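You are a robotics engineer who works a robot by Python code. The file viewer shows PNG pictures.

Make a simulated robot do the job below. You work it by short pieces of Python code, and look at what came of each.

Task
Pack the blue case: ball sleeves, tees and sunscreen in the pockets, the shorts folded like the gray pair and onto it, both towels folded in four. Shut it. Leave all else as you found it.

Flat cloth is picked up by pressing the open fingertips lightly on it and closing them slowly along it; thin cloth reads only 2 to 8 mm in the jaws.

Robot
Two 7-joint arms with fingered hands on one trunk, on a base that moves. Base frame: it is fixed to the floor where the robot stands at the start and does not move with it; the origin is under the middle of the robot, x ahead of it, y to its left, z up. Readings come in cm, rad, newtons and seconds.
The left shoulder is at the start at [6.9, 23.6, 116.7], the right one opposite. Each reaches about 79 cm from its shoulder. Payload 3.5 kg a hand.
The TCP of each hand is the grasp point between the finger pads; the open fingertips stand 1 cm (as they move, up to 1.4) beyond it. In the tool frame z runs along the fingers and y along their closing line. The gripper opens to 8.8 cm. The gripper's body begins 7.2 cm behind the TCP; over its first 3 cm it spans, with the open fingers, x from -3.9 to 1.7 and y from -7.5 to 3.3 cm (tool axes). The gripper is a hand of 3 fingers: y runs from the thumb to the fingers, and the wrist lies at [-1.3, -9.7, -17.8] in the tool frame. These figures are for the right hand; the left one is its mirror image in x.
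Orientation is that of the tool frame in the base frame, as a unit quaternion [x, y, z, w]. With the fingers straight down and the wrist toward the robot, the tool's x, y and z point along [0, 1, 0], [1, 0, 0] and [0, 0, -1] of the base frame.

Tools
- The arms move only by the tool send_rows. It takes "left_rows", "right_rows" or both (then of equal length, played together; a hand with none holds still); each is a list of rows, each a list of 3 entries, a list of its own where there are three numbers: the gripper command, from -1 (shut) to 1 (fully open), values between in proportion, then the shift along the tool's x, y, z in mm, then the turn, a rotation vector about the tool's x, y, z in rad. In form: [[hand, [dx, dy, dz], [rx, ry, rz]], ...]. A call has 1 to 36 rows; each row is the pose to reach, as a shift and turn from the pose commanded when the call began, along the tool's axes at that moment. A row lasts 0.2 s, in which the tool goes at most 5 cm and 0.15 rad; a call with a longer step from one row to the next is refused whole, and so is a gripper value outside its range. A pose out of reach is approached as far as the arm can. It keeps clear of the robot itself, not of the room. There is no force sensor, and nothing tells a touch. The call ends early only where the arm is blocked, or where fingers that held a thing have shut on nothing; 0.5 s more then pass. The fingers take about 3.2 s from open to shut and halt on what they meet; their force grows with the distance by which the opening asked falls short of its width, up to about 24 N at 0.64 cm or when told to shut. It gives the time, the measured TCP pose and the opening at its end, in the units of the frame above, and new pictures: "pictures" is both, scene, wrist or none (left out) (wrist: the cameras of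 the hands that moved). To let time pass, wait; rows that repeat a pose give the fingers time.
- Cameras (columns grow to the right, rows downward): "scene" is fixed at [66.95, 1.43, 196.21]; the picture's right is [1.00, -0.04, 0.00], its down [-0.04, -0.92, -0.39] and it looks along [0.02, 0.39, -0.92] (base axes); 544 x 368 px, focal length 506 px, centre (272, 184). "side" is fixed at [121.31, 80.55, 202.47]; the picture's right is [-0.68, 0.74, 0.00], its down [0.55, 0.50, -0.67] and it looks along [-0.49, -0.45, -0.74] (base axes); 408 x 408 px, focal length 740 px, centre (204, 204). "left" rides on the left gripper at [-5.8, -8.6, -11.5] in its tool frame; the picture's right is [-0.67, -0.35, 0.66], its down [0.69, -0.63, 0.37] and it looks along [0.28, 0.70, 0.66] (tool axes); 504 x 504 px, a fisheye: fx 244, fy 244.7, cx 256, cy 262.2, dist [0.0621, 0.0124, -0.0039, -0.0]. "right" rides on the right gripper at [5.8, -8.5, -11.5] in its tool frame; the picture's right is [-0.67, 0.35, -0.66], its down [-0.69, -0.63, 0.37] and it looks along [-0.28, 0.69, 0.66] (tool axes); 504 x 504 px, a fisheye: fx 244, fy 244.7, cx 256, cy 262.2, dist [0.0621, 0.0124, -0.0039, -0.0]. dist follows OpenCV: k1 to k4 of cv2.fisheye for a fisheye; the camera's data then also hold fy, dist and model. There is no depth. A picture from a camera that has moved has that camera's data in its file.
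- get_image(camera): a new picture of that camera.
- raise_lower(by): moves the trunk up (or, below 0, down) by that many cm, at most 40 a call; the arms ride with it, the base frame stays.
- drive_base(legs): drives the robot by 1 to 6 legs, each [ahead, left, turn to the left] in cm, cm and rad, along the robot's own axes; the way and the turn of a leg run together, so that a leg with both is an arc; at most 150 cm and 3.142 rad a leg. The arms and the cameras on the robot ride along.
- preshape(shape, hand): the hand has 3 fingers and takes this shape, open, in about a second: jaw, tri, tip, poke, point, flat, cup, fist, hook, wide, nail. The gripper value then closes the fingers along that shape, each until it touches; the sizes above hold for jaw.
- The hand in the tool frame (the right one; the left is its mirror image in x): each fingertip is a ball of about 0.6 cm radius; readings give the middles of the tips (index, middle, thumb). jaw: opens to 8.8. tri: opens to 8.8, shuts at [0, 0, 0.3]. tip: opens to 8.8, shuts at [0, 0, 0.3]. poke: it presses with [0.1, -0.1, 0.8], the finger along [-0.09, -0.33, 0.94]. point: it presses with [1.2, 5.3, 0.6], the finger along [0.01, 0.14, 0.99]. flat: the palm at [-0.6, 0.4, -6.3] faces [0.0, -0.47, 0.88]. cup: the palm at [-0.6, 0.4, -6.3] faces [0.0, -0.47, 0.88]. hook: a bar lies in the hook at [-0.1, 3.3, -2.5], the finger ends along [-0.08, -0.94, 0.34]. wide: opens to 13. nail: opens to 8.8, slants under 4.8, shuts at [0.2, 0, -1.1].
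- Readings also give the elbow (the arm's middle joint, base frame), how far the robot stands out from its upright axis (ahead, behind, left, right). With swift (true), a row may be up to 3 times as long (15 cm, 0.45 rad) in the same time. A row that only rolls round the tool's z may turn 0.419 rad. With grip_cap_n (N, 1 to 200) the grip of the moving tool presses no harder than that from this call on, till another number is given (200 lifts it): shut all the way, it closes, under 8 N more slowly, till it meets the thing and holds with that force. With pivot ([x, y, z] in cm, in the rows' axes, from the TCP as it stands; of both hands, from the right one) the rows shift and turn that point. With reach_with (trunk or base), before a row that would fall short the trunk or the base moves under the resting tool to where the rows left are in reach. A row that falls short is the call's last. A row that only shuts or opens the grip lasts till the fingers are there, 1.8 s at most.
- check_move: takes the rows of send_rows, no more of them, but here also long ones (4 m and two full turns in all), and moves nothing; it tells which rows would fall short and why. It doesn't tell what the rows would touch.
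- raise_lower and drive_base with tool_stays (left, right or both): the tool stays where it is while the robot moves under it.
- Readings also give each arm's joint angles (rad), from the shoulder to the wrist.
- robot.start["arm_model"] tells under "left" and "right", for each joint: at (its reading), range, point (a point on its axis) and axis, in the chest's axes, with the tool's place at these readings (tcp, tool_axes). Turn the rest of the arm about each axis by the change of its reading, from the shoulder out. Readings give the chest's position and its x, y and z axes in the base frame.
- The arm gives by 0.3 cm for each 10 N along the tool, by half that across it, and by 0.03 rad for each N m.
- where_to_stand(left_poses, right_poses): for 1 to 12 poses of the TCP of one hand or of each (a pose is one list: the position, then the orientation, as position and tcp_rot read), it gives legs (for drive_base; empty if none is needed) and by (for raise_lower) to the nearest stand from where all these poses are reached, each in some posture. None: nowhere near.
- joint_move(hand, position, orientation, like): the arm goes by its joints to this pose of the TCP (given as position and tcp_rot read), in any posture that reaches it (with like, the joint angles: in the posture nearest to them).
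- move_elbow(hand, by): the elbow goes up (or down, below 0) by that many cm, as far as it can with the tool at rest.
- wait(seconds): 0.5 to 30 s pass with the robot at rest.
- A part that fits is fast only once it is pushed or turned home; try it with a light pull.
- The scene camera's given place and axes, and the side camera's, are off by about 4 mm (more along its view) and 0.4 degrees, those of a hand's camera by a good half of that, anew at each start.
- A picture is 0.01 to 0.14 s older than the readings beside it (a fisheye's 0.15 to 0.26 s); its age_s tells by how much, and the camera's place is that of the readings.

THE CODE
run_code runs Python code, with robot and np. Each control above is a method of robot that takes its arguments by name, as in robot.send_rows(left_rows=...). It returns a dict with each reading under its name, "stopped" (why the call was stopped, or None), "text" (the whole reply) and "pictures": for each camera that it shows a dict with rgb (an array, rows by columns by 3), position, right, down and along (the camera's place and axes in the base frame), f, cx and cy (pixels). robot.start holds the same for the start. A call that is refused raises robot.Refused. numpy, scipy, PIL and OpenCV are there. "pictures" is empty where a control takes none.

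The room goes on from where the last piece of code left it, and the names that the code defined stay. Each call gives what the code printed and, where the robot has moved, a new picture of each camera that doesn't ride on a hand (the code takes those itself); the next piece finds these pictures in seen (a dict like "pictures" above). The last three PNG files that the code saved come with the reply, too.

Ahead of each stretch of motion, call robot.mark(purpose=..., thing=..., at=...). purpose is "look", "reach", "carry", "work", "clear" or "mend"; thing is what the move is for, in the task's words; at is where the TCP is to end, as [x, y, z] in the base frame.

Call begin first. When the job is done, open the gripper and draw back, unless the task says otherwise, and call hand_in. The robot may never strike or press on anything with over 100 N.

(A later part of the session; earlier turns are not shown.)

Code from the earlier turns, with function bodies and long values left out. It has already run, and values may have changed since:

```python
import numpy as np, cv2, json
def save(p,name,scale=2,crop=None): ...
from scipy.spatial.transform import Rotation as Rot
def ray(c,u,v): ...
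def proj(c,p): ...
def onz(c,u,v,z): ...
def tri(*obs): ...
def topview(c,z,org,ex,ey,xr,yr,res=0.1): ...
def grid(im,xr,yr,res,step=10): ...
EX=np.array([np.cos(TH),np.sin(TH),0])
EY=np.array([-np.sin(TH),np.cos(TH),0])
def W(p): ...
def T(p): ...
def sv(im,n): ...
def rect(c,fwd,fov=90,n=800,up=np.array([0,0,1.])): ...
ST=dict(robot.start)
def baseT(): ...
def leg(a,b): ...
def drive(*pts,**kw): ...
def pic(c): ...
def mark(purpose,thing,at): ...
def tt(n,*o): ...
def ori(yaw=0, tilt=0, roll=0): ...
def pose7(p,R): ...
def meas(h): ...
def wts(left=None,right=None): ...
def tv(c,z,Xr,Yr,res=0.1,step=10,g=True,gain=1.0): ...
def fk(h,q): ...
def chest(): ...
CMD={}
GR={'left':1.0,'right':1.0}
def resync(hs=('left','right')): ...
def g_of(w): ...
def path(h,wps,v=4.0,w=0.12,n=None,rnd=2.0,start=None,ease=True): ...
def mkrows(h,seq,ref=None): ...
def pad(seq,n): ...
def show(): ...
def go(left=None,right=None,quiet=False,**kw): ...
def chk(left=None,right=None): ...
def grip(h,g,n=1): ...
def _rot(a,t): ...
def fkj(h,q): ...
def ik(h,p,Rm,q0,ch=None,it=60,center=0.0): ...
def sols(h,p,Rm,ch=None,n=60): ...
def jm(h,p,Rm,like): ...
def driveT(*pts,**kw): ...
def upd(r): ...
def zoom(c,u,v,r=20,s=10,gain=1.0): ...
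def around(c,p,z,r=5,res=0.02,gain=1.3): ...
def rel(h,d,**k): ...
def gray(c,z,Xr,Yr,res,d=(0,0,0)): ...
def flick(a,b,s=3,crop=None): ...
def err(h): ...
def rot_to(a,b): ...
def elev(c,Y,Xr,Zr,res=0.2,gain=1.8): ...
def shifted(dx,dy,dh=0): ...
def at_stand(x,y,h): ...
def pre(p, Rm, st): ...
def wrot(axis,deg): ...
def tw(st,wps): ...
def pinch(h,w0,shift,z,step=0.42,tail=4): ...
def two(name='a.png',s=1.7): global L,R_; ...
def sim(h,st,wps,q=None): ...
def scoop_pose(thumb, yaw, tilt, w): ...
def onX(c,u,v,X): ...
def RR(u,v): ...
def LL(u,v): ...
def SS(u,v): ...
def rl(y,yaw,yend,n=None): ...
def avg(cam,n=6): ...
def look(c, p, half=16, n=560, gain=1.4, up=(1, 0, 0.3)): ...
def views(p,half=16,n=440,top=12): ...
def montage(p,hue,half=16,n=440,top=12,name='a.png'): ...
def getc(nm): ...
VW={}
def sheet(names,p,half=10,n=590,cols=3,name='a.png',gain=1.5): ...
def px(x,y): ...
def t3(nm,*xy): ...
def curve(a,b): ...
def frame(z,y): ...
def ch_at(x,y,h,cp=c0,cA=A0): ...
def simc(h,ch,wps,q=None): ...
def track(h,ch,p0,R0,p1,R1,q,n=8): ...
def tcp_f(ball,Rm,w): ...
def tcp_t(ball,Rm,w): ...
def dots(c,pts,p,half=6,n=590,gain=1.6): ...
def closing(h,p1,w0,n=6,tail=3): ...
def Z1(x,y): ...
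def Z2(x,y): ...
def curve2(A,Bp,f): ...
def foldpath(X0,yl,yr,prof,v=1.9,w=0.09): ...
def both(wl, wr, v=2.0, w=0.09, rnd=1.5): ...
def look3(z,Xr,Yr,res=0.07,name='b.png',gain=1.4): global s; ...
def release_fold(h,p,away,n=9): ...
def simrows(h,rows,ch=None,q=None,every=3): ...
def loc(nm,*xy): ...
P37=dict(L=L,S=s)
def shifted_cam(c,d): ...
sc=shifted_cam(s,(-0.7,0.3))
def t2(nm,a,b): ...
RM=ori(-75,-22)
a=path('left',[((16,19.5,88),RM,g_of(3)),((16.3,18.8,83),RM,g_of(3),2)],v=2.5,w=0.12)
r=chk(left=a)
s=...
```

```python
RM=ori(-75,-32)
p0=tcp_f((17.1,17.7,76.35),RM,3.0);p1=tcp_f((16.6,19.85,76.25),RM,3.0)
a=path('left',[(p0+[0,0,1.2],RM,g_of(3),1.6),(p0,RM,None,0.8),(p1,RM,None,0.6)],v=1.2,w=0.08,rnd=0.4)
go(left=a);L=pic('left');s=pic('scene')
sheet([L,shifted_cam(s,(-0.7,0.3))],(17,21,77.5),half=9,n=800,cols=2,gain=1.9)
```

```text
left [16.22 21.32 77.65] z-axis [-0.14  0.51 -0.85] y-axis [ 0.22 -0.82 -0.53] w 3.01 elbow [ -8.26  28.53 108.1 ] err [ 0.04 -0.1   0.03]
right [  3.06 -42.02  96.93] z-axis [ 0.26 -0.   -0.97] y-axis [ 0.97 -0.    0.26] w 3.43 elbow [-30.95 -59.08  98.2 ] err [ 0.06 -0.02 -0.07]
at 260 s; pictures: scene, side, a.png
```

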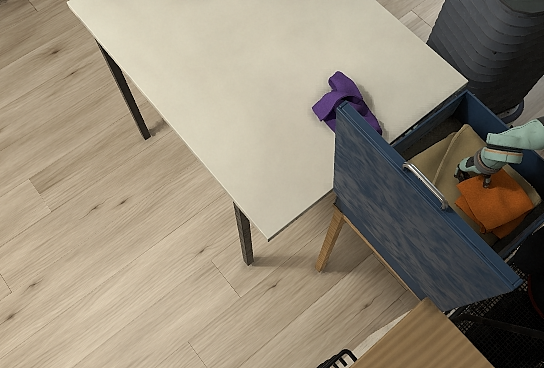

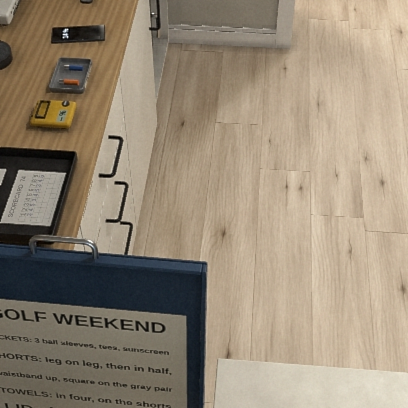

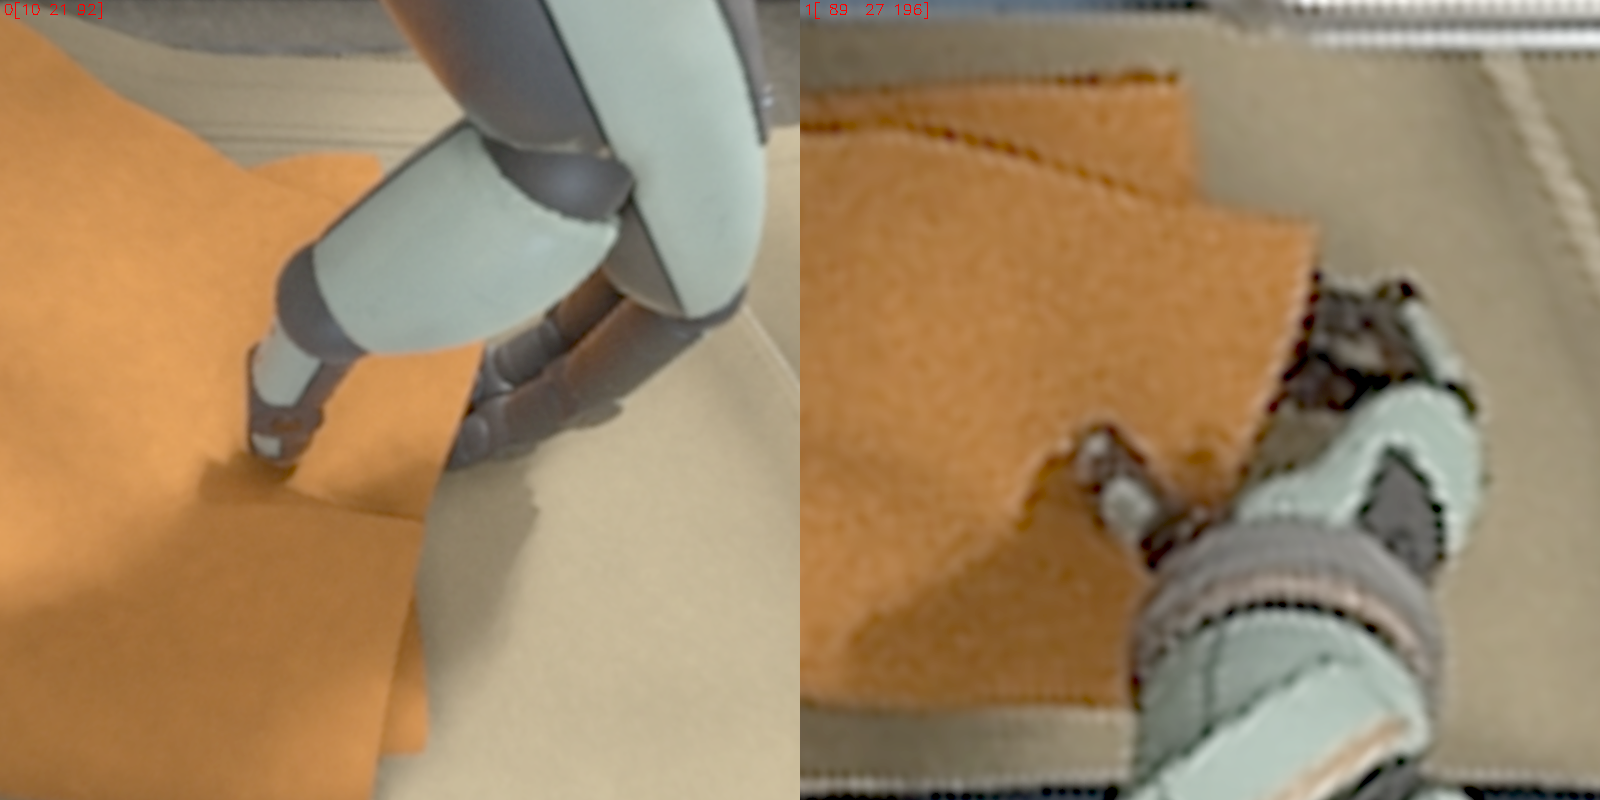

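```python
G=np.array([16.3,21.0,78.6])
a=closing('left',G-0.3*RM[:,2],3.0,n=6,tail=2)
R2=ori(-67,-32);R3=ori(-60,-32)
a+=path('left',[((17.0,23.3,82.3),R2),((18.6,23.4,80.8),R3),((19.0,23.1,79.0),R3)],v=1.1,w=0.05,rnd=0.7,start=(a[-1][1],RM,-1))
go(left=a);L=pic('left');s=pic('scene')
sheet([L,shifted_cam(s,(-0.7,0.3))],(18,26,77.5),half=12,n=800,cols=2,gain=1.9)
```

```text
left [19.06 23.02 78.98] z-axis [-0.26  0.46 -0.85] y-axis [ 0.42 -0.73 -0.53] w 0.42 elbow [ -6.67  26.82 108.2 ] err [ 0.06 -0.08 -0.02]
right [  3.06 -42.01  96.93] z-axis [ 0.26 -0.   -0.97] y-axis [ 0.97 -0.    0.26] w 3.43 elbow [-30.95 -59.08  98.2 ] err [ 0.06 -0.01 -0.07]
at 264 s; pictures: scene, side, a.png
```

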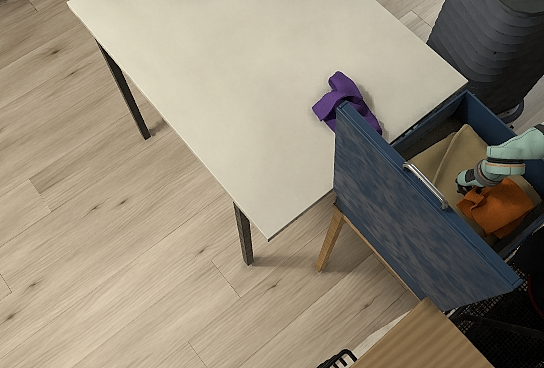

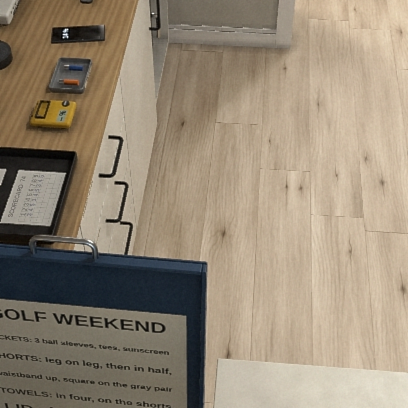

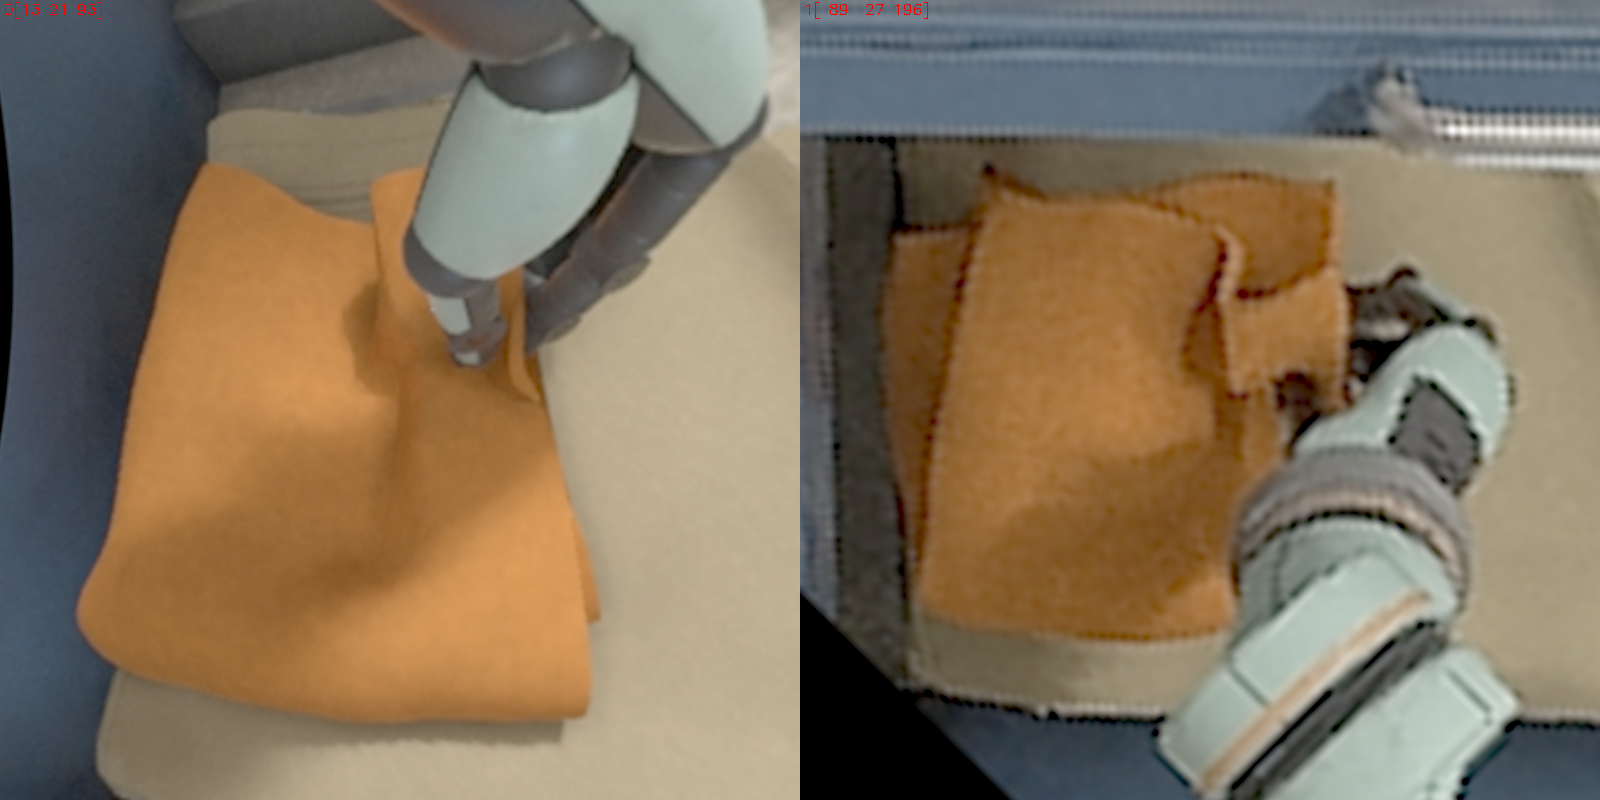

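```python
mark('clear','orange towel',(17,16,96))
p,Rm=CMD['left'];yv=Rm[:,1]
s1=[(g_of(1.6),p-0.4*yv,Rm),(g_of(2.2),p-0.8*yv,Rm),(g_of(2.4),p-0.9*yv,Rm),(g_of(2.4),p-0.9*yv+[0.4,-0.7,0],Rm),(g_of(2.4),p-0.9*yv+[0.9,-1.9,0.05],Rm),(g_of(2.4),p-0.9*yv+[1.3,-3.2,0.4],Rm),(g_of(2.4),p-0.9*yv+[1.5,-4.3,1.6],Rm)]
a=s1+path('left',[((19.5,18,86),ori(-58,-22),g_of(3)),((19,16,97),ori(-50,0),g_of(3.2))],v=3,start=(s1[-1][1],Rm,s1[-1][0]))
go(left=a);L=avg('left',2);s=avg('scene',3);save(L,'b.png',2)
P39=dict(L=L,S=s);sc=shifted_cam(s,(-0.7,0.3))
sheet([L,sc],(18,27,77.5),half=12,n=880,cols=2,gain=1.9)
```

```text
left [19.06 15.89 97.01] z-axis [-0.    0.01 -1.  ] y-axis [ 0.64 -0.77 -0.01] w 3.06 elbow [-13.37  34.04 117.3 ] err [ 0.06 -0.11  0.01]
right [  3.08 -42.    96.91] z-axis [ 0.26 -0.   -0.97] y-axis [ 0.97 -0.    0.26] w 3.43 elbow [-31.03 -59.02  98.3 ] err [ 0.08 -0.   -0.09]
at 267 s; pictures: scene, side, b.png, a.png
```

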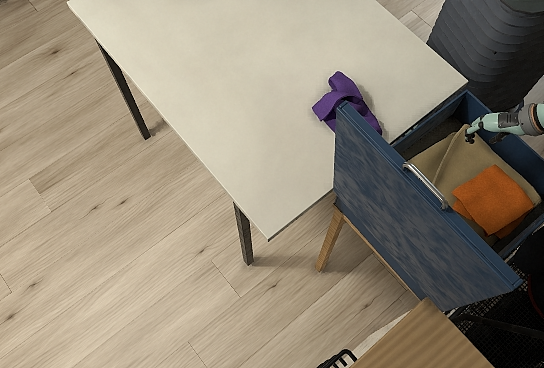

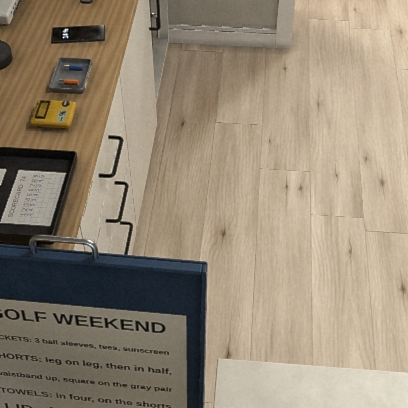

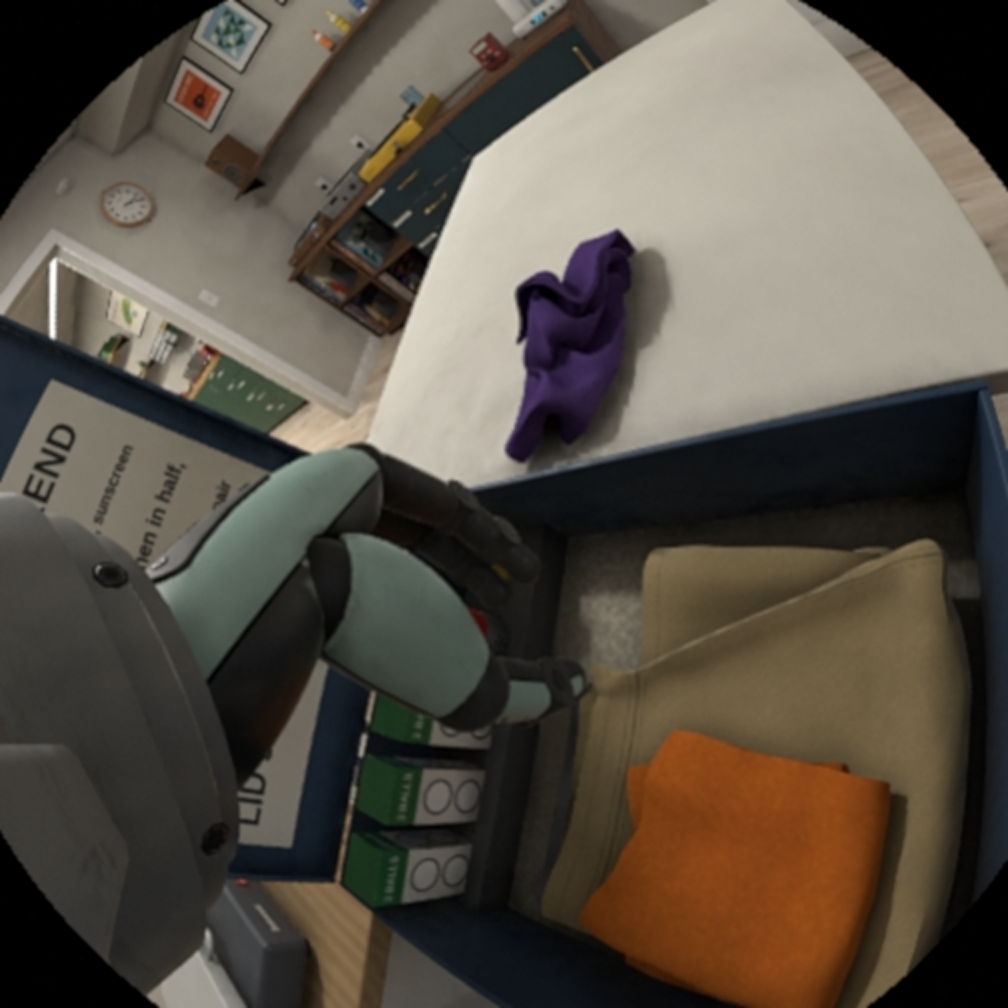

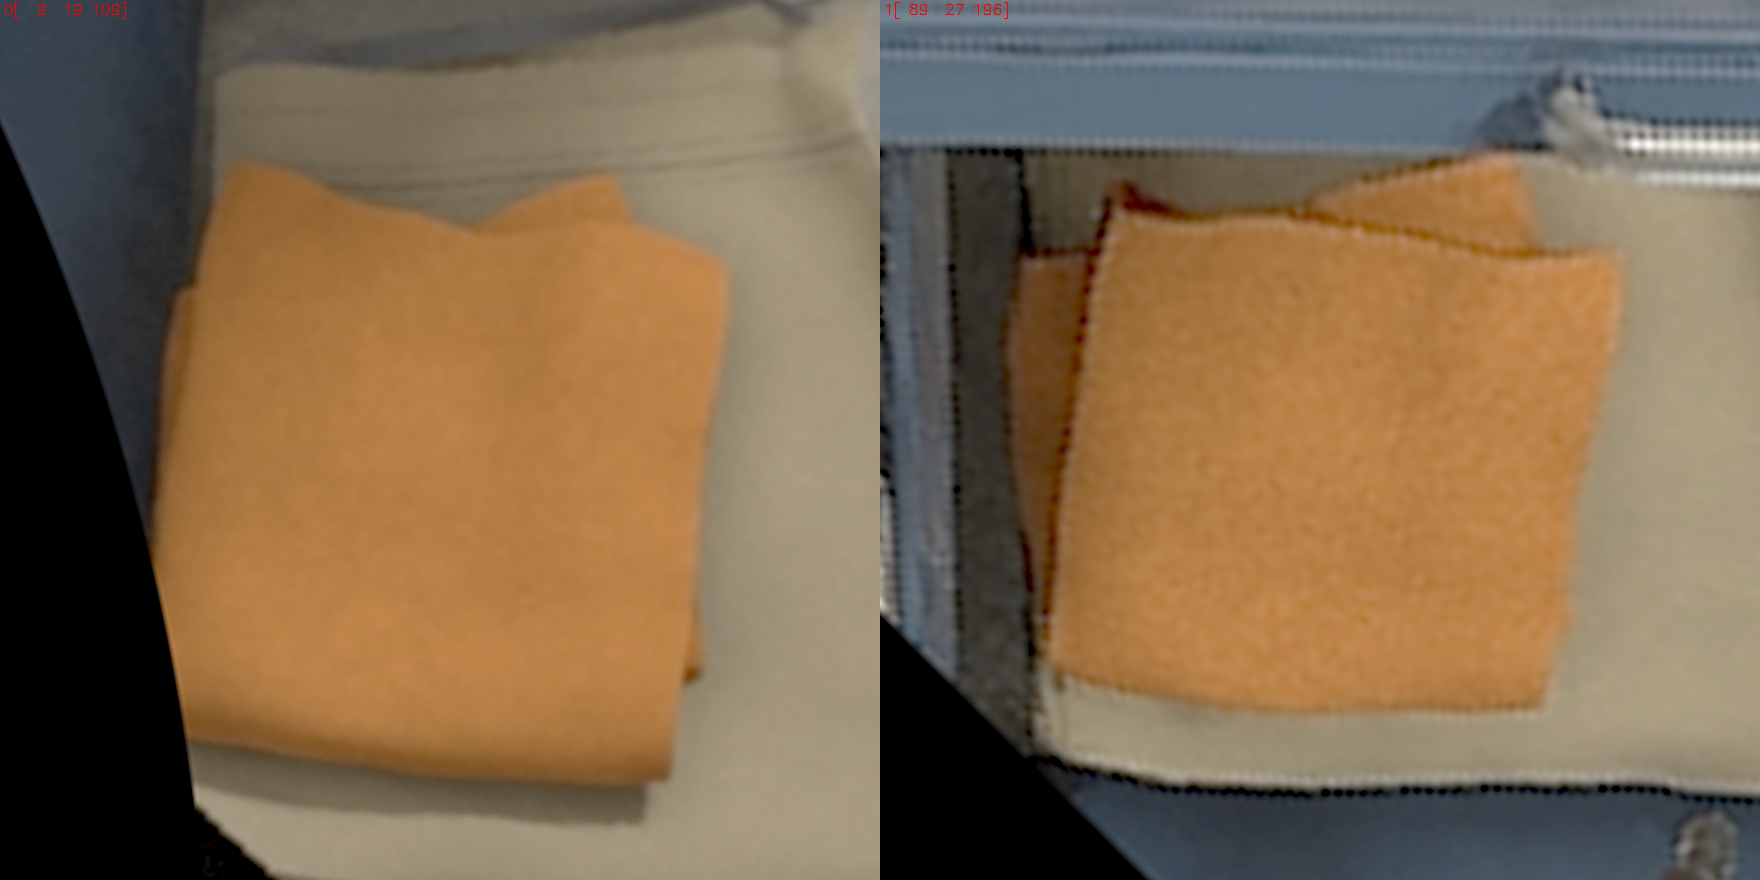

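```python
t3('outer top corner',(728,265),(1622,255))
t3('inner top corner',(617,176),(1518,158))
t3('top closed',(232,165),(1115,205))
t3('bottom closed',(178,292),(1020,258))
t3('fold open end',(668,778),(1542,708))
```

```text
outer top corner [22.9  18.95 75.97] [0.13, 0.13]
inner top corner [25.95 21.86 76.18] [0.16, 0.16]
top closed [26.16 32.51 79.37] [0.18, 0.18]
bottom closed [23.38 35.17 77.19] [0.15, 0.15]
fold open end [ 9.15 21.   77.54] [0.28, 0.28]
at 267 s; pictures: none, as the robot has not moved
```

```python
sheet(['P33L','P33R','P32R','P24l','P25r','P32L'],(26.5,-21.5,84.5),half=5,gain=2.2,name='a.png');VWB=dict(VW)
sheet(['P24r','P17l','P16l','P39L','P32L','P36R'],(36,-16,84.5),half=5.5,gain=2.2,name='b.png');VWA=dict(VW)
```

```text
at 267 s; pictures: a.png, b.png
```

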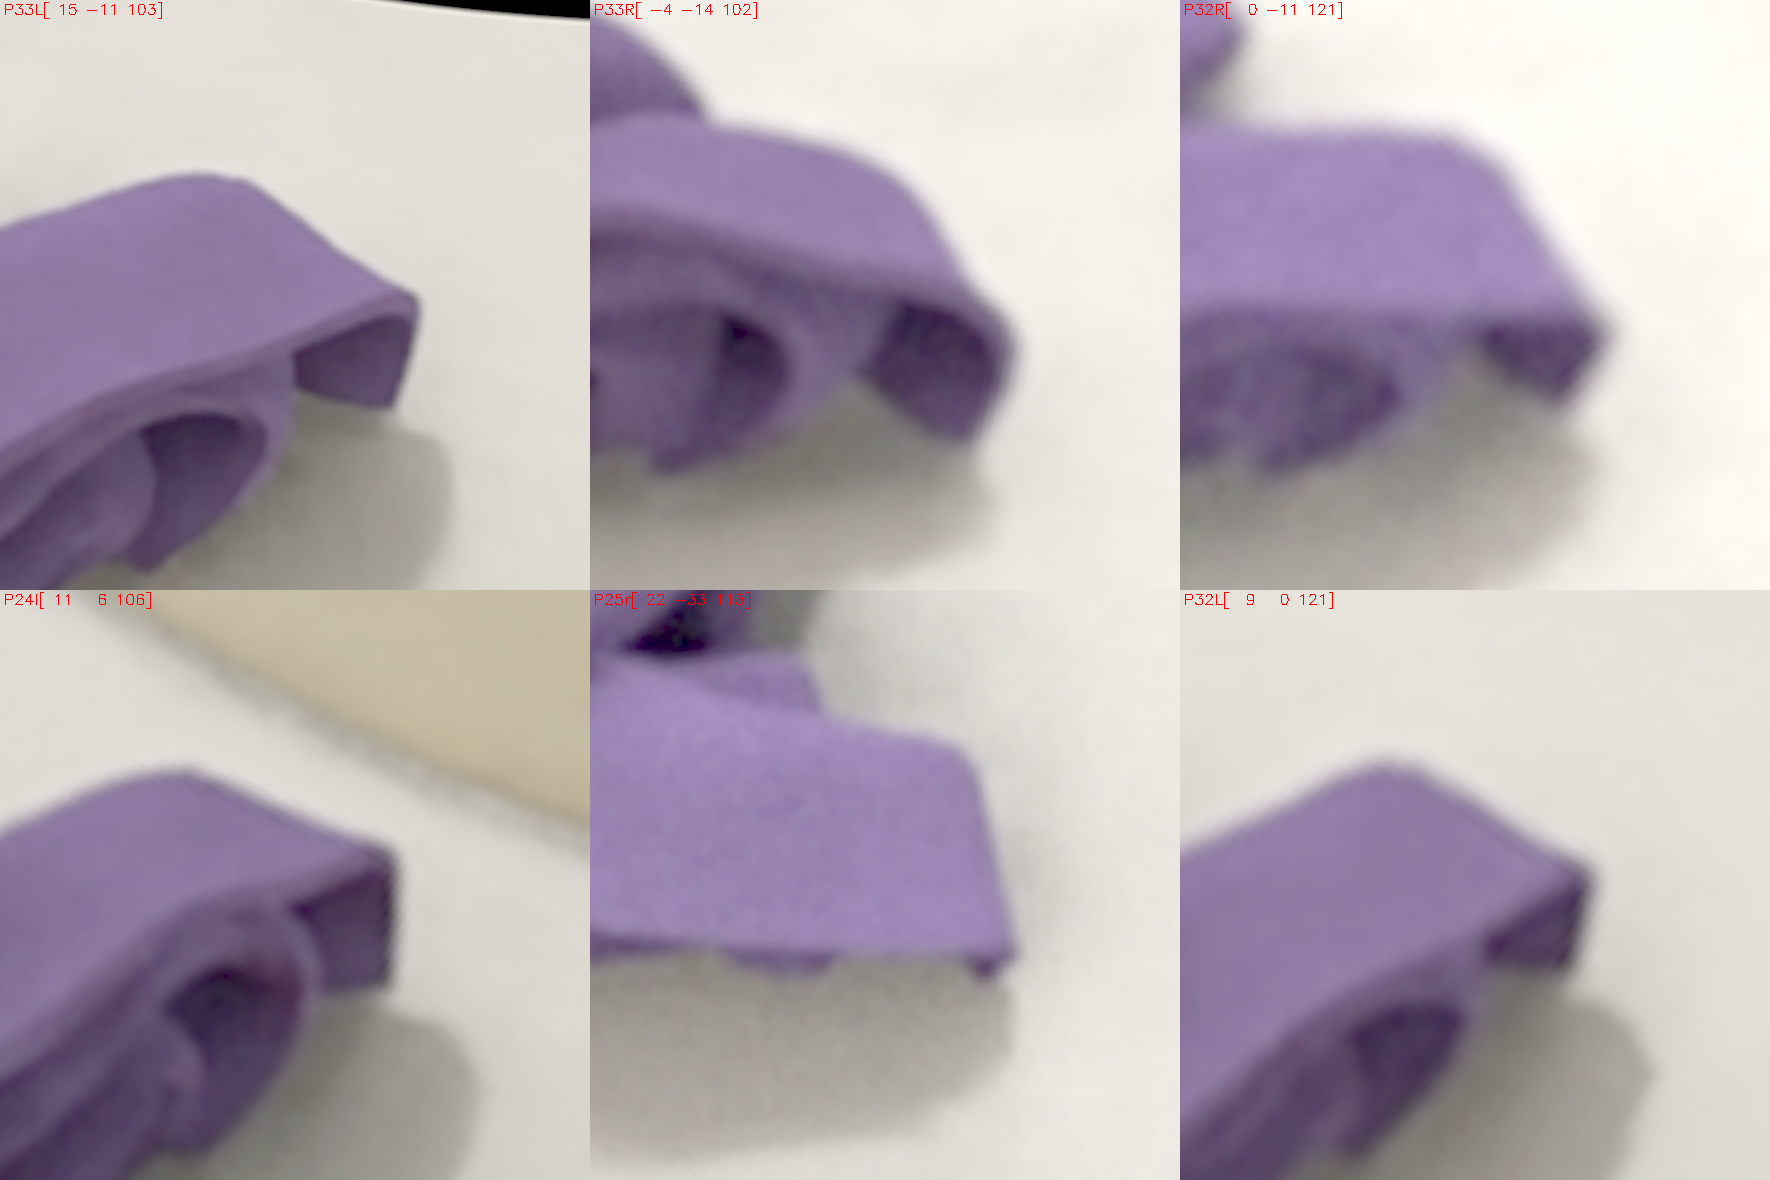

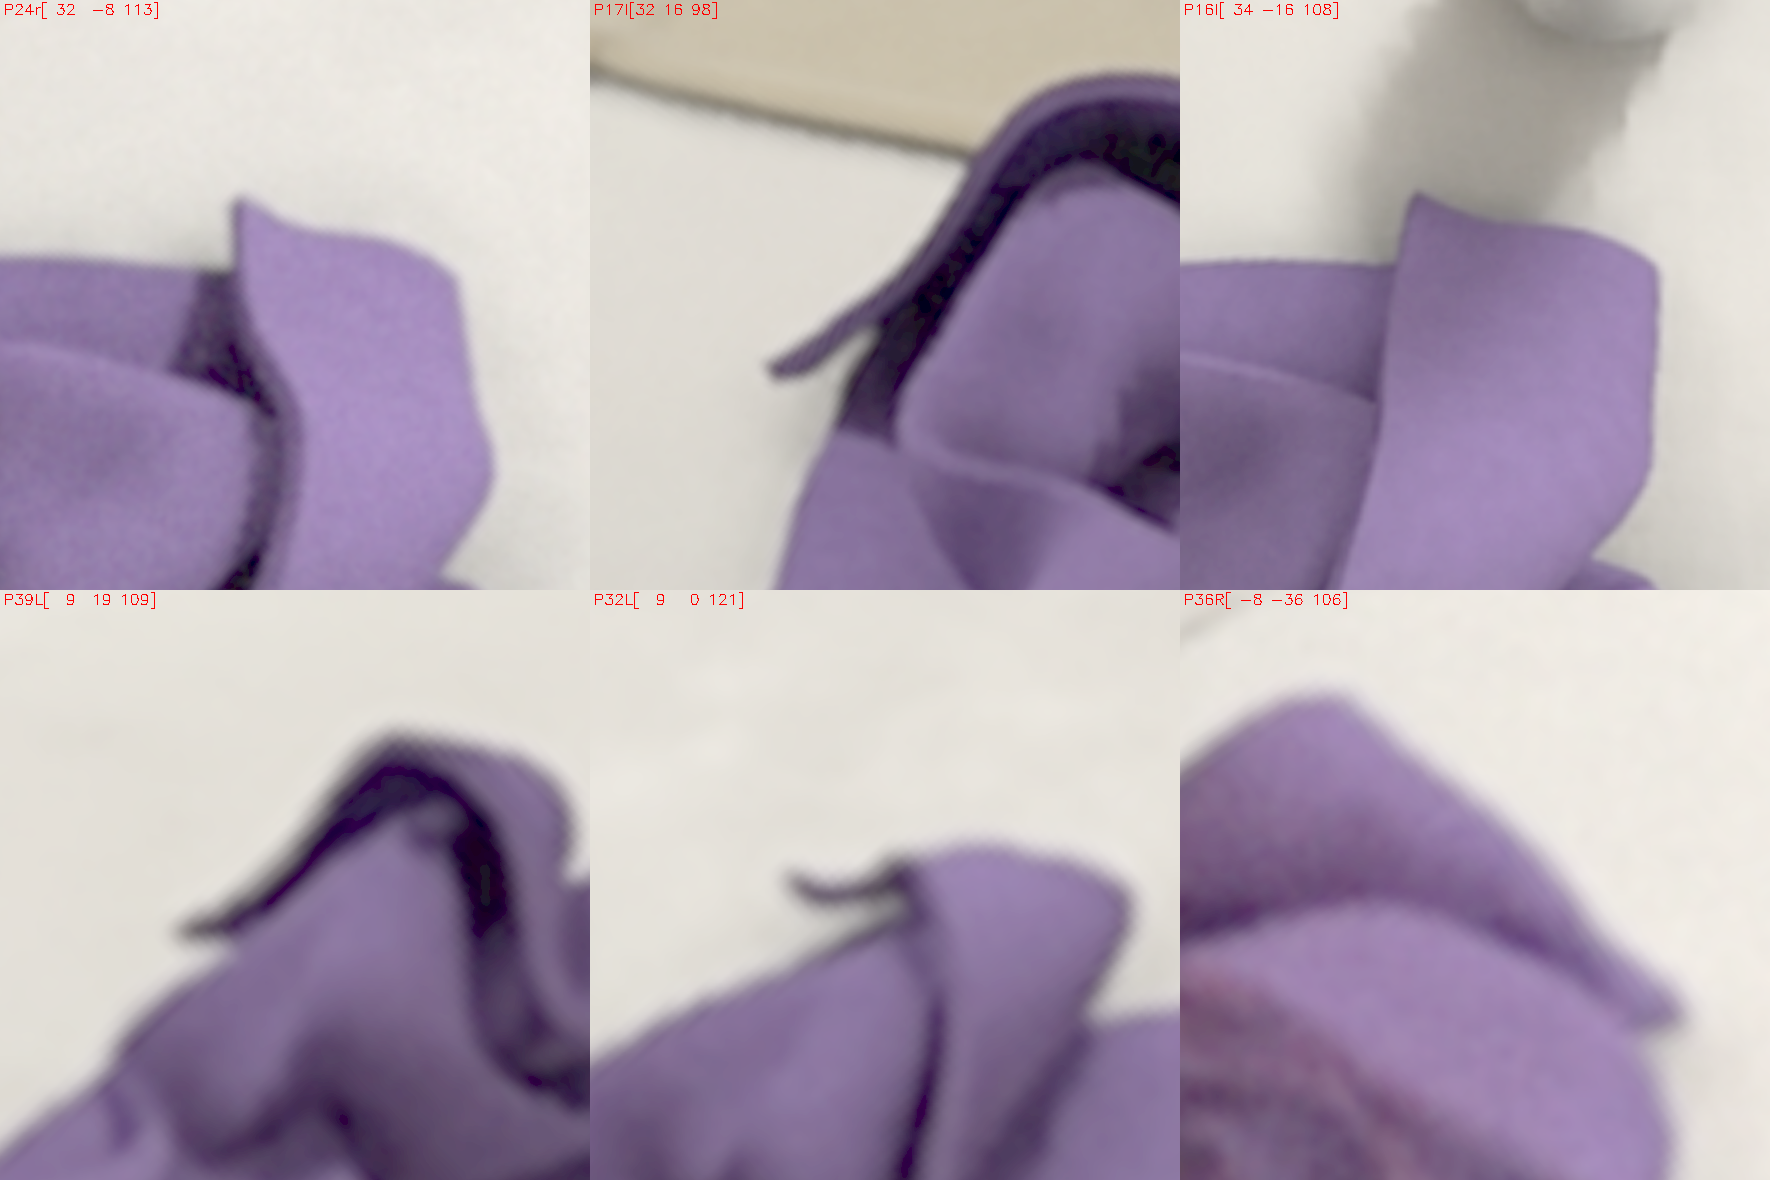

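```python
VW.clear();VW.update(VWB)
t3('curl top',(416,303),(1014,335),(1612,330),(394,858),(1016,955),(1592,875))
t3('corner',(392,405),(968,440),(1562,402),(386,983),(990,978),(1568,968))
t3('loop tip',(266,432),(790,372),(1398,388),(303,985),(828,965),(1462,1018))
print('edge');curve([(380,300),(330,325),(280,345),(220,362),(150,385)],[(1016,955),(950,953),(850,948),(750,942),(650,935)])
VW.clear();VW.update(VWA)
t3('A corner',(241,200),(772,372),(1418,195),(180,932),(790,878))
print('edge');curve([(810,350),(850,318),(890,288),(930,240),(970,175)],[(1418,195),(1400,255),(1385,330),(1378,420),(1360,510)])
print('bulge');curve([(900,425),(925,355),(975,265)],[(1182,355),(1250,365),(1320,385),(1376,402)])
```

```text
curl top [ 25.41 -23.48  83.93] [0.23, 0.11, 0.11, 0.34, 0.21, 0.19]
corner [ 25.14 -22.55  82.2 ] [0.31, 0.11, 0.26, 0.09, 0.05, 0.09]
loop tip [ 25.36 -19.77  83.74] [0.24, 0.17, 0.23, 0.16, 0.3, 0.14]
edge
[ 25.31 -22.35  84.67] [0.01, 0.01]
[ 25.39 -21.25  84.87] [0.0, 0.0]
[ 25.46 -20.19  85.21] [0.0, 0.0]
[ 25.55 -19.02  85.73] [0.0, 0.0]
[ 25.68 -17.83  86.07] [0.05, 0.05]
A corner [ 38.01 -15.05  83.24] [0.21, 0.04, 0.2, 0.04, 0.02]
edge
[ 37.17 -14.66  83.9 ] [0.01, 0.01]
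[ 36.42 -14.54  84.63] [0.0, 0.0]
[ 35.68 -14.47  85.29] [0.01, 0.01]
[ 34.98 -14.44  86.26] [0.0, 0.0]
[ 34.31 -14.5   87.47] [0.01, 0.01]
bulge
[ 34.93 -10.56  84.6 ] [0.06, 0.06]
[ 34.72 -11.64  85.35] [0.0, 0.0]
[ 34.14 -13.89  86.05] [0.0, 0.0]
at 267 s; pictures: none, as the robot has not moved
```

```python
RAp=frame((-0.1,-0.64,-0.76),(0.35,-0.73,0.58));RBp=ori(0,42)
GAp=np.array([36.4,-16.3,84.3]);GBp=np.array([26.9,-22.0,85.1])
stP=(-30,-16,-30);ch=at_stand(*stP)
def ride(h,st):
    b=baseT();Q=Rot.from_euler('z',np.radians(st[2])-b[2]).as_matrix();p,Rm=CMD[h]
    return np.array([st[0],st[1],0])+Q@(p-[b[0],b[1],0]),Q@Rm,GR[h]
def FF(o,yaw):
    Q=Rot.from_euler('z',yaw,degrees=True).as_matrix()
    return lambda x,y,z,t:(np.array([o[0],o[1],81.8])+Q@[x,y,z],ori(yaw,t))
F=FF((13,-24),-20)
prof=[(0,33,8),(-1.3,29.8,6),(9,23.3,4),(17,15,10),(11.5,11.2,28),(1.4,2.5,40),(-2.5,8,25)]
sl=ride('left',stP);sr=ride('right',stP);print(sl[0],sr[0])
wl=[(GAp+[0,3,6],RAp),(GAp,RAp),((31,-14,98),ori(-60,20))]+[F(x,11,z,t) for x,z,t in prof]+[((20,-26,95),ori(-100)),((20,-26,83),ori(-110))]
wr=[(GBp+[-4,0,5],RBp),(GBp,RBp),((20,-27,98),ori(-10,20))]+[F(x,-12,z,t) for x,z,t in prof]
simrows('left',path('left',wl,start=sl),ch,every=5);simrows('right',path('right',wr,start=sr),ch,every=5)
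```

```text
[36.07 -3.77 97.  ] [  6.12 -55.95  97.  ]
l [36.1  -4.65 96.38] [ 0.69  1.54 -0.61  1.52  2.27 -1.04 -0.32] 0.0 el [  9.38  21.58 115.88]
l [ 36.38 -12.61  90.77] [ 0.49  0.96 -0.12  1.19  2.47 -1.22 -0.71] 0.0 el [  8.71  15.49 100.33]
l [ 32.63 -14.69  93.87] [ 0.34  1.07 -0.09  1.73  1.82 -0.9  -0.19] 0.0 el [  6.5   19.72 101.85]
l [ 22.21 -13.79 108.37] [ 0.59  1.63 -0.15  2.38  1.54 -1.38  1.39] 0.0 el [  7.64  23.12 118.84]
l [ 21.26 -15.3  107.76] [ 0.84  1.12 -0.19  2.35  1.9  -2.45  2.04] 0.0 el [ 13.76  13.67 109.02]
l [ 31.05 -18.86  95.56] [ 0.55  0.79 -0.24  2.07  0.86 -1.76  1.33] 0.0 el [ 8.72 11.15 97.27]
l [ 18.5  -14.3   85.05] [-0.13  0.71 -0.49  2.3  -0.43 -1.14  1.59] 0.0 el [-8.48 20.35 92.14]
l [ 15.66 -15.74  90.96] [-0.01  0.3  -0.    2.48  0.71 -1.59  0.57] 1.68 el [-10.55  10.14  86.62]
l [ 17.96 -21.18  93.1 ] [ 0.36  0.61 -0.05  2.26  1.4  -1.78  0.46] 0.0 el [ 3.18 10.83 92.07]
l [ 20.   -26.    92.77] [ 0.71  0.69 -0.26  1.81  1.87 -1.87  0.07] 0.0 el [10.89  5.85 97.86]
l [ 20. -26.  83.] [ 0.6   0.56 -0.28  1.62  1.75 -1.79 -0.32] 0.0 el [ 7.54  4.83 93.93]
r [  7.06 -54.04  96.61] [ 0.68  0.71 -0.45  2.17  0.95 -1.66  1.18] 0.0 el [-29.97 -63.09  97.41]
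r [ 15.65 -36.67  93.08] [ 0.75  0.3  -0.84  1.96  0.29 -1.42  1.25] 0.0 el [-22.26 -53.28  92.88]
r [ 24.81 -22.    87.71] [ 0.92 -0.08 -1.1   1.28 -0.32 -0.99  1.57] 0.0 el [-15.26 -42.9   94.84]
r [ 19.53 -27.35  98.68] [ 0.99 -0.12 -0.73  1.67  0.47 -1.87  1.34] 0.0 el [-13.34 -42.42  96.89]
r [  9.52 -34.76 113.68] [ 1.08 -0.37 -0.25  2.02  0.88 -2.83  1.5 ] 3.25 el [-11.33 -36.35  99.87]
r [ 19.24 -39.04 103.02] [ 1.14 -0.02 -0.42  1.61  0.92 -2.28  1.44] 0.0 el [-11.07 -46.47 100.98]
r [ 19.22 -39.03  92.53] [ 0.88  0.22 -0.88  1.76  0.26 -1.61  1.51] 0.0 el [-18.35 -51.87  94.99]
r [  7.29 -34.69  88.68] [ 0.53  0.22 -1.01  2.12  0.05 -1.79  1.53] 0.0 el [-27.45 -49.03  88.51]
r [  6.55 -34.42  89.8 ] [ 0.51  0.18 -0.96  2.16  0.13 -1.88  1.47] 0.0 el [-27.33 -47.63  88.13]
at 267 s; pictures: none, as the robot has not moved
```

```python
mark('reach','purple towel',GAp)
r=driveT(stP);print(r['stopped']);show()
ballAp=np.array([36.0,-15.45,83.3]);ballBp=np.array([26.0,-22.0,83.25])
nAp=np.array([-0.22,-0.95,-0.2])
pAp=tcp_t(ballAp,RAp,3.0);pBp=tcp_t(ballBp,RBp,3.0)
preA=pAp+[0.3,2.2,0.3]-3.5*RAp[:,2];preB=pBp+[-2.5,0,0]-3.5*RBp[:,2]
print(pAp,preA,pBp,preB)
wl=[(preA+[0,1.5,4],RAp,g_of(3.1)),(preA,RAp,g_of(3.1),2)];wr=[(preB+[-3,-3,4],RBp,g_of(3.1)),(preB,RBp,g_of(3.1),2)]
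a=path('left',wl,v=2,w=0.08);b_=path('right',wr,v=3.5,w=0.1)
n=max(len(a),len(b_));a=path('left',wl,v=2,w=0.08,n=n);b_=path('right',wr,v=3.5,w=0.1,n=n)
r=chk(left=a,right=b_)
r2=chk(left=path('left',[(preA,RAp),(pAp,RAp)],n=12),right=path('right',[(preB,RBp),(pBp,RBp)],n=12))
```

```text
base [-29.7  -16.82] -30.1
None
left [36.64 -4.51 97.01] z-axis [ 0.  0. -1.] y-axis [ 0.43 -0.9   0.  ] w 3.06 elbow [  9.8   21.23 117.3 ] err [0. 0. 0.]
right [  6.55 -56.49  96.95] z-axis [ 0.25 -0.07 -0.97] y-axis [ 0.93 -0.25  0.26] w 3.43 elbow [-30.72 -64.4   98.3 ] err [0. 0. 0.]
[ 36.77 -16.81  84.74] [ 37.42 -12.37  87.7 ] [ 27.36 -22.    84.88] [ 22.52 -22.    87.48]
every row is in reach
left fingertips at the last pose, as now bent (base frame): [[83.7, 65.2, 88.8], [82.8, 64.2, 88.3], [86.6, 63.1, 86.2]]
right fingertips at the last pose, as now bent (base frame): [[90.0, 79.1, 88.8], [89.1, 80.1, 88.8], [92.4, 81.5, 85.8]]
every row is in reach
left fingertips at the last pose, as now bent (base frame): [[81.5, 69.2, 85.8], [80.7, 68.1, 85.4], [84.5, 67.0, 83.3]]
right fingertips at the last pose, as now bent (base frame): [[86.1, 76.1, 86.2], [85.2, 77.2, 86.2], [88.5, 78.6, 83.2]]
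at 269 s; pictures: scene, side
```

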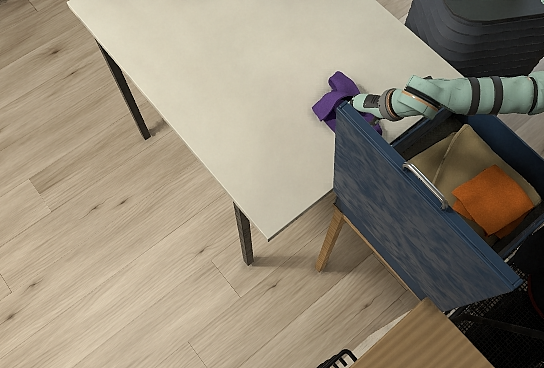

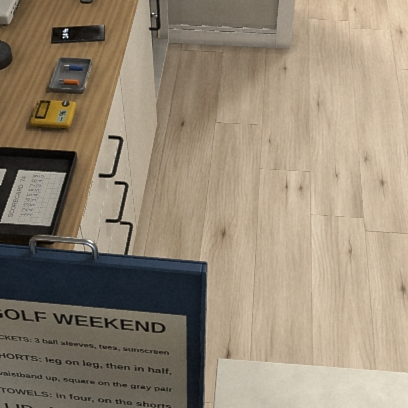

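```python
go(left=a,right=b_)
print(ST['left_joint angles'],ST['right_joint angles'])
L=avg('left',2);R_=avg('right',2);P40=dict(L=L,R=R_)
sv(np.hstack([cv2.resize(c['rgb'],None,fx=1.7,fy=1.7,interpolation=cv2.INTER_CUBIC) for c in(L,R_)]),'a.png')
ptsA=[(38.01,-15.05,83.24),(37.17,-14.66,83.9),(36.42,-14.54,84.63),(35.68,-14.47,85.29),ballAp]
ptsB=[(25.41,-23.48,83.93),(25.14,-22.55,82.2),(25.36,-19.77,83.74),(25.39,-21.25,84.87),ballBp]
sv(np.hstack([dots(L,ptsA,GAp,gain=2.2),dots(R_,ptsB,GBp,gain=2.2),dots(L,ptsB,GBp,gain=2.2)]),'b.png')
```

```text
left [ 37.38 -12.34  87.65] z-axis [-0.1  -0.64 -0.76] y-axis [ 0.35 -0.74  0.58] w 3.04 elbow [ 8.89 13.25 98.4 ] err [-0.04  0.03 -0.05]
right [ 22.48 -21.94  87.49] z-axis [ 0.67  0.   -0.74] y-axis [ 0.74 -0.    0.67] w 3.26 elbow [-16.32 -44.44  93.6 ] err [-0.04  0.06  0.01]
[0.494, 0.859, -0.042, 1.054, 2.499, -1.337, -0.791] [0.869, -0.03, -1.152, 1.433, -0.3, -1.094, 1.585]
at 272 s; pictures: scene, side, a.png, b.png
```

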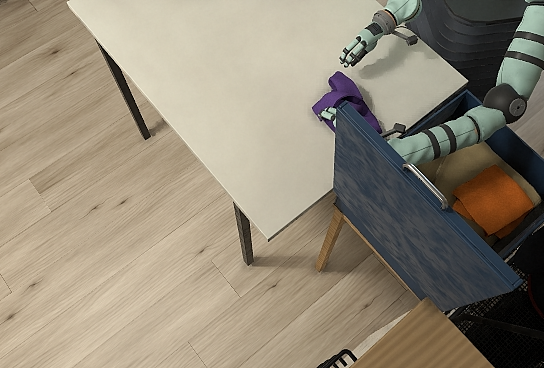

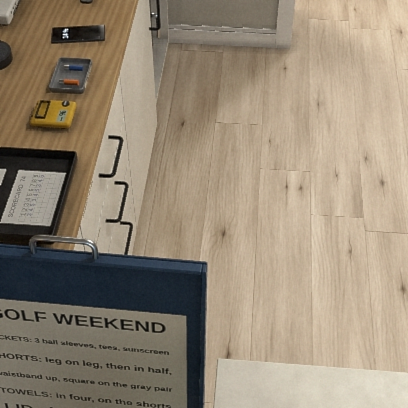

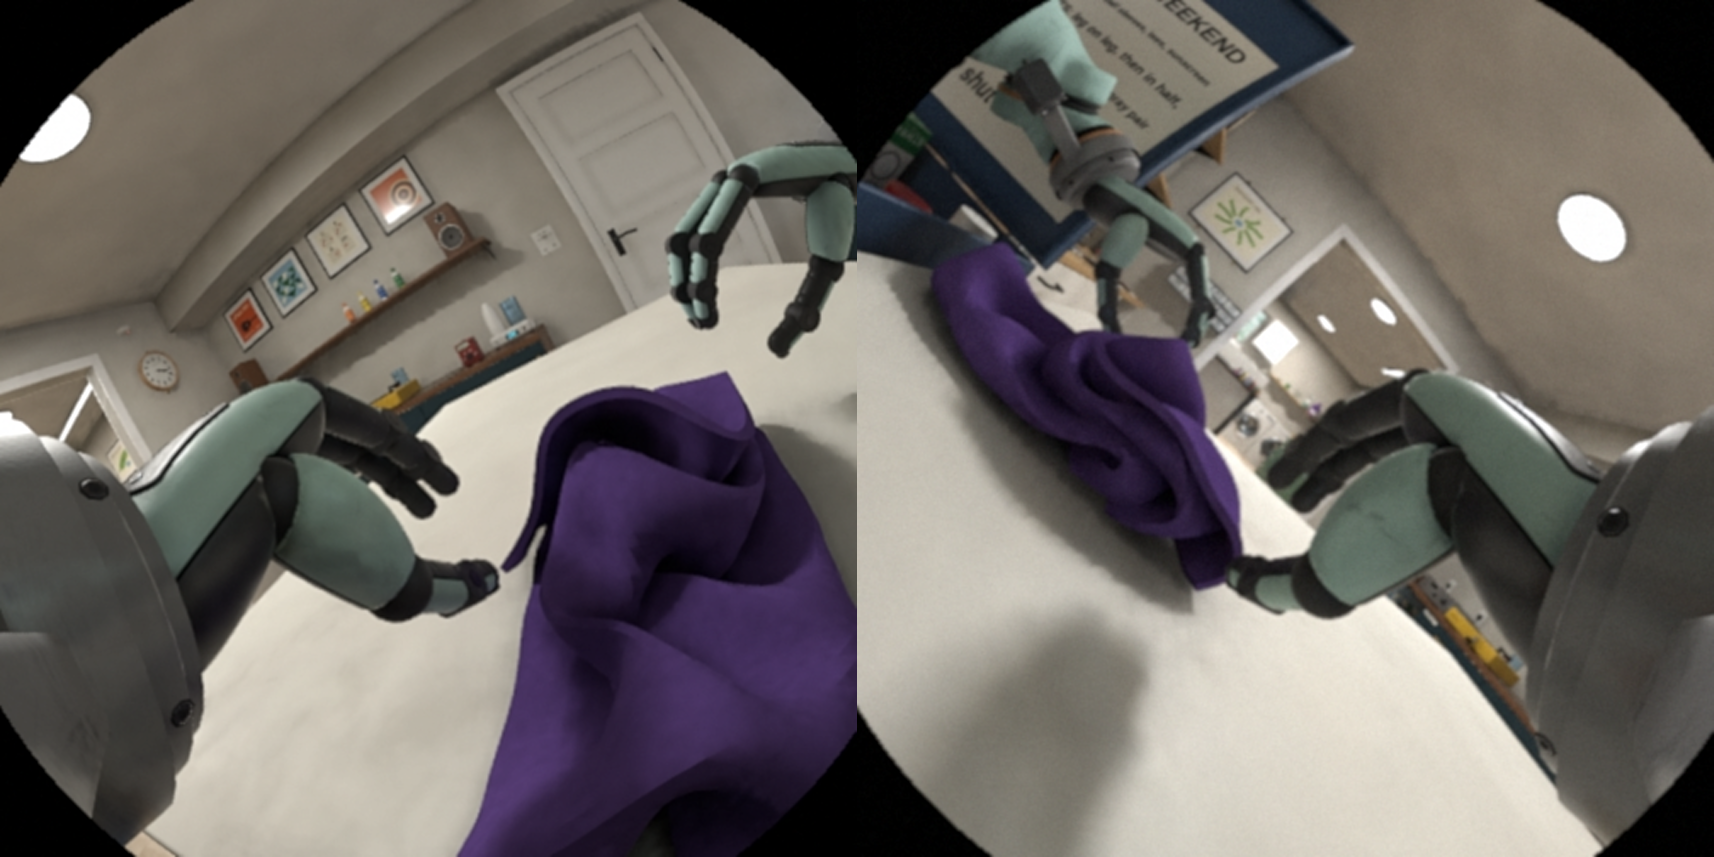

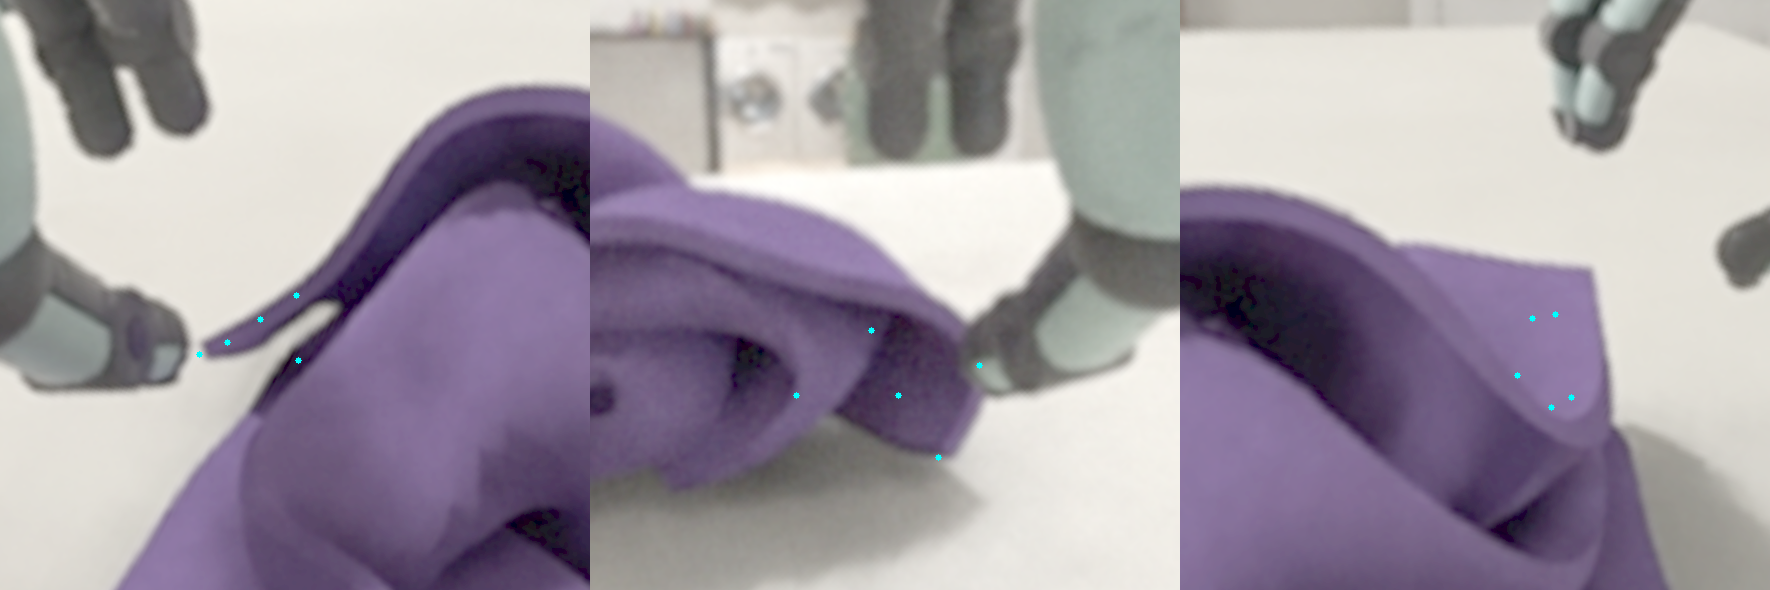

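```python
ballAp=np.array([36.05,-15.45,83.25]);ballBp=np.array([26.0,-22.05,83.45]);GBp=np.array([26.9,-22.05,85.3])
pAp=tcp_t(ballAp,RAp,3.0);pBp=tcp_t(ballBp,RBp,3.2)
a=path('left',[(pAp+[0.35,2.0,0.25],None,None,1.3),(pAp,None,None,0.6)],v=1.2,rnd=0.4,n=8)
b_=path('right',[(pBp+[-2,0,0.1],None,None,1.3),(pBp,None,None,0.6)],v=1.2,rnd=0.4,n=8)
go(left=a,right=b_)
two()
```

```text
left [ 36.87 -16.74  84.64] z-axis [-0.1  -0.64 -0.76] y-axis [ 0.35 -0.74  0.58] w 3.04 elbow [ 8.99 10.41 96.9 ] err [ 0.06  0.07 -0.05]
right [ 27.43 -22.02  85.17] z-axis [ 0.67  0.   -0.74] y-axis [ 0.74 -0.    0.67] w 3.26 elbow [-11.4  -43.41  99.01] err [-0.01  0.03  0.02]
at 275 s; pictures: scene, side, a.png
```

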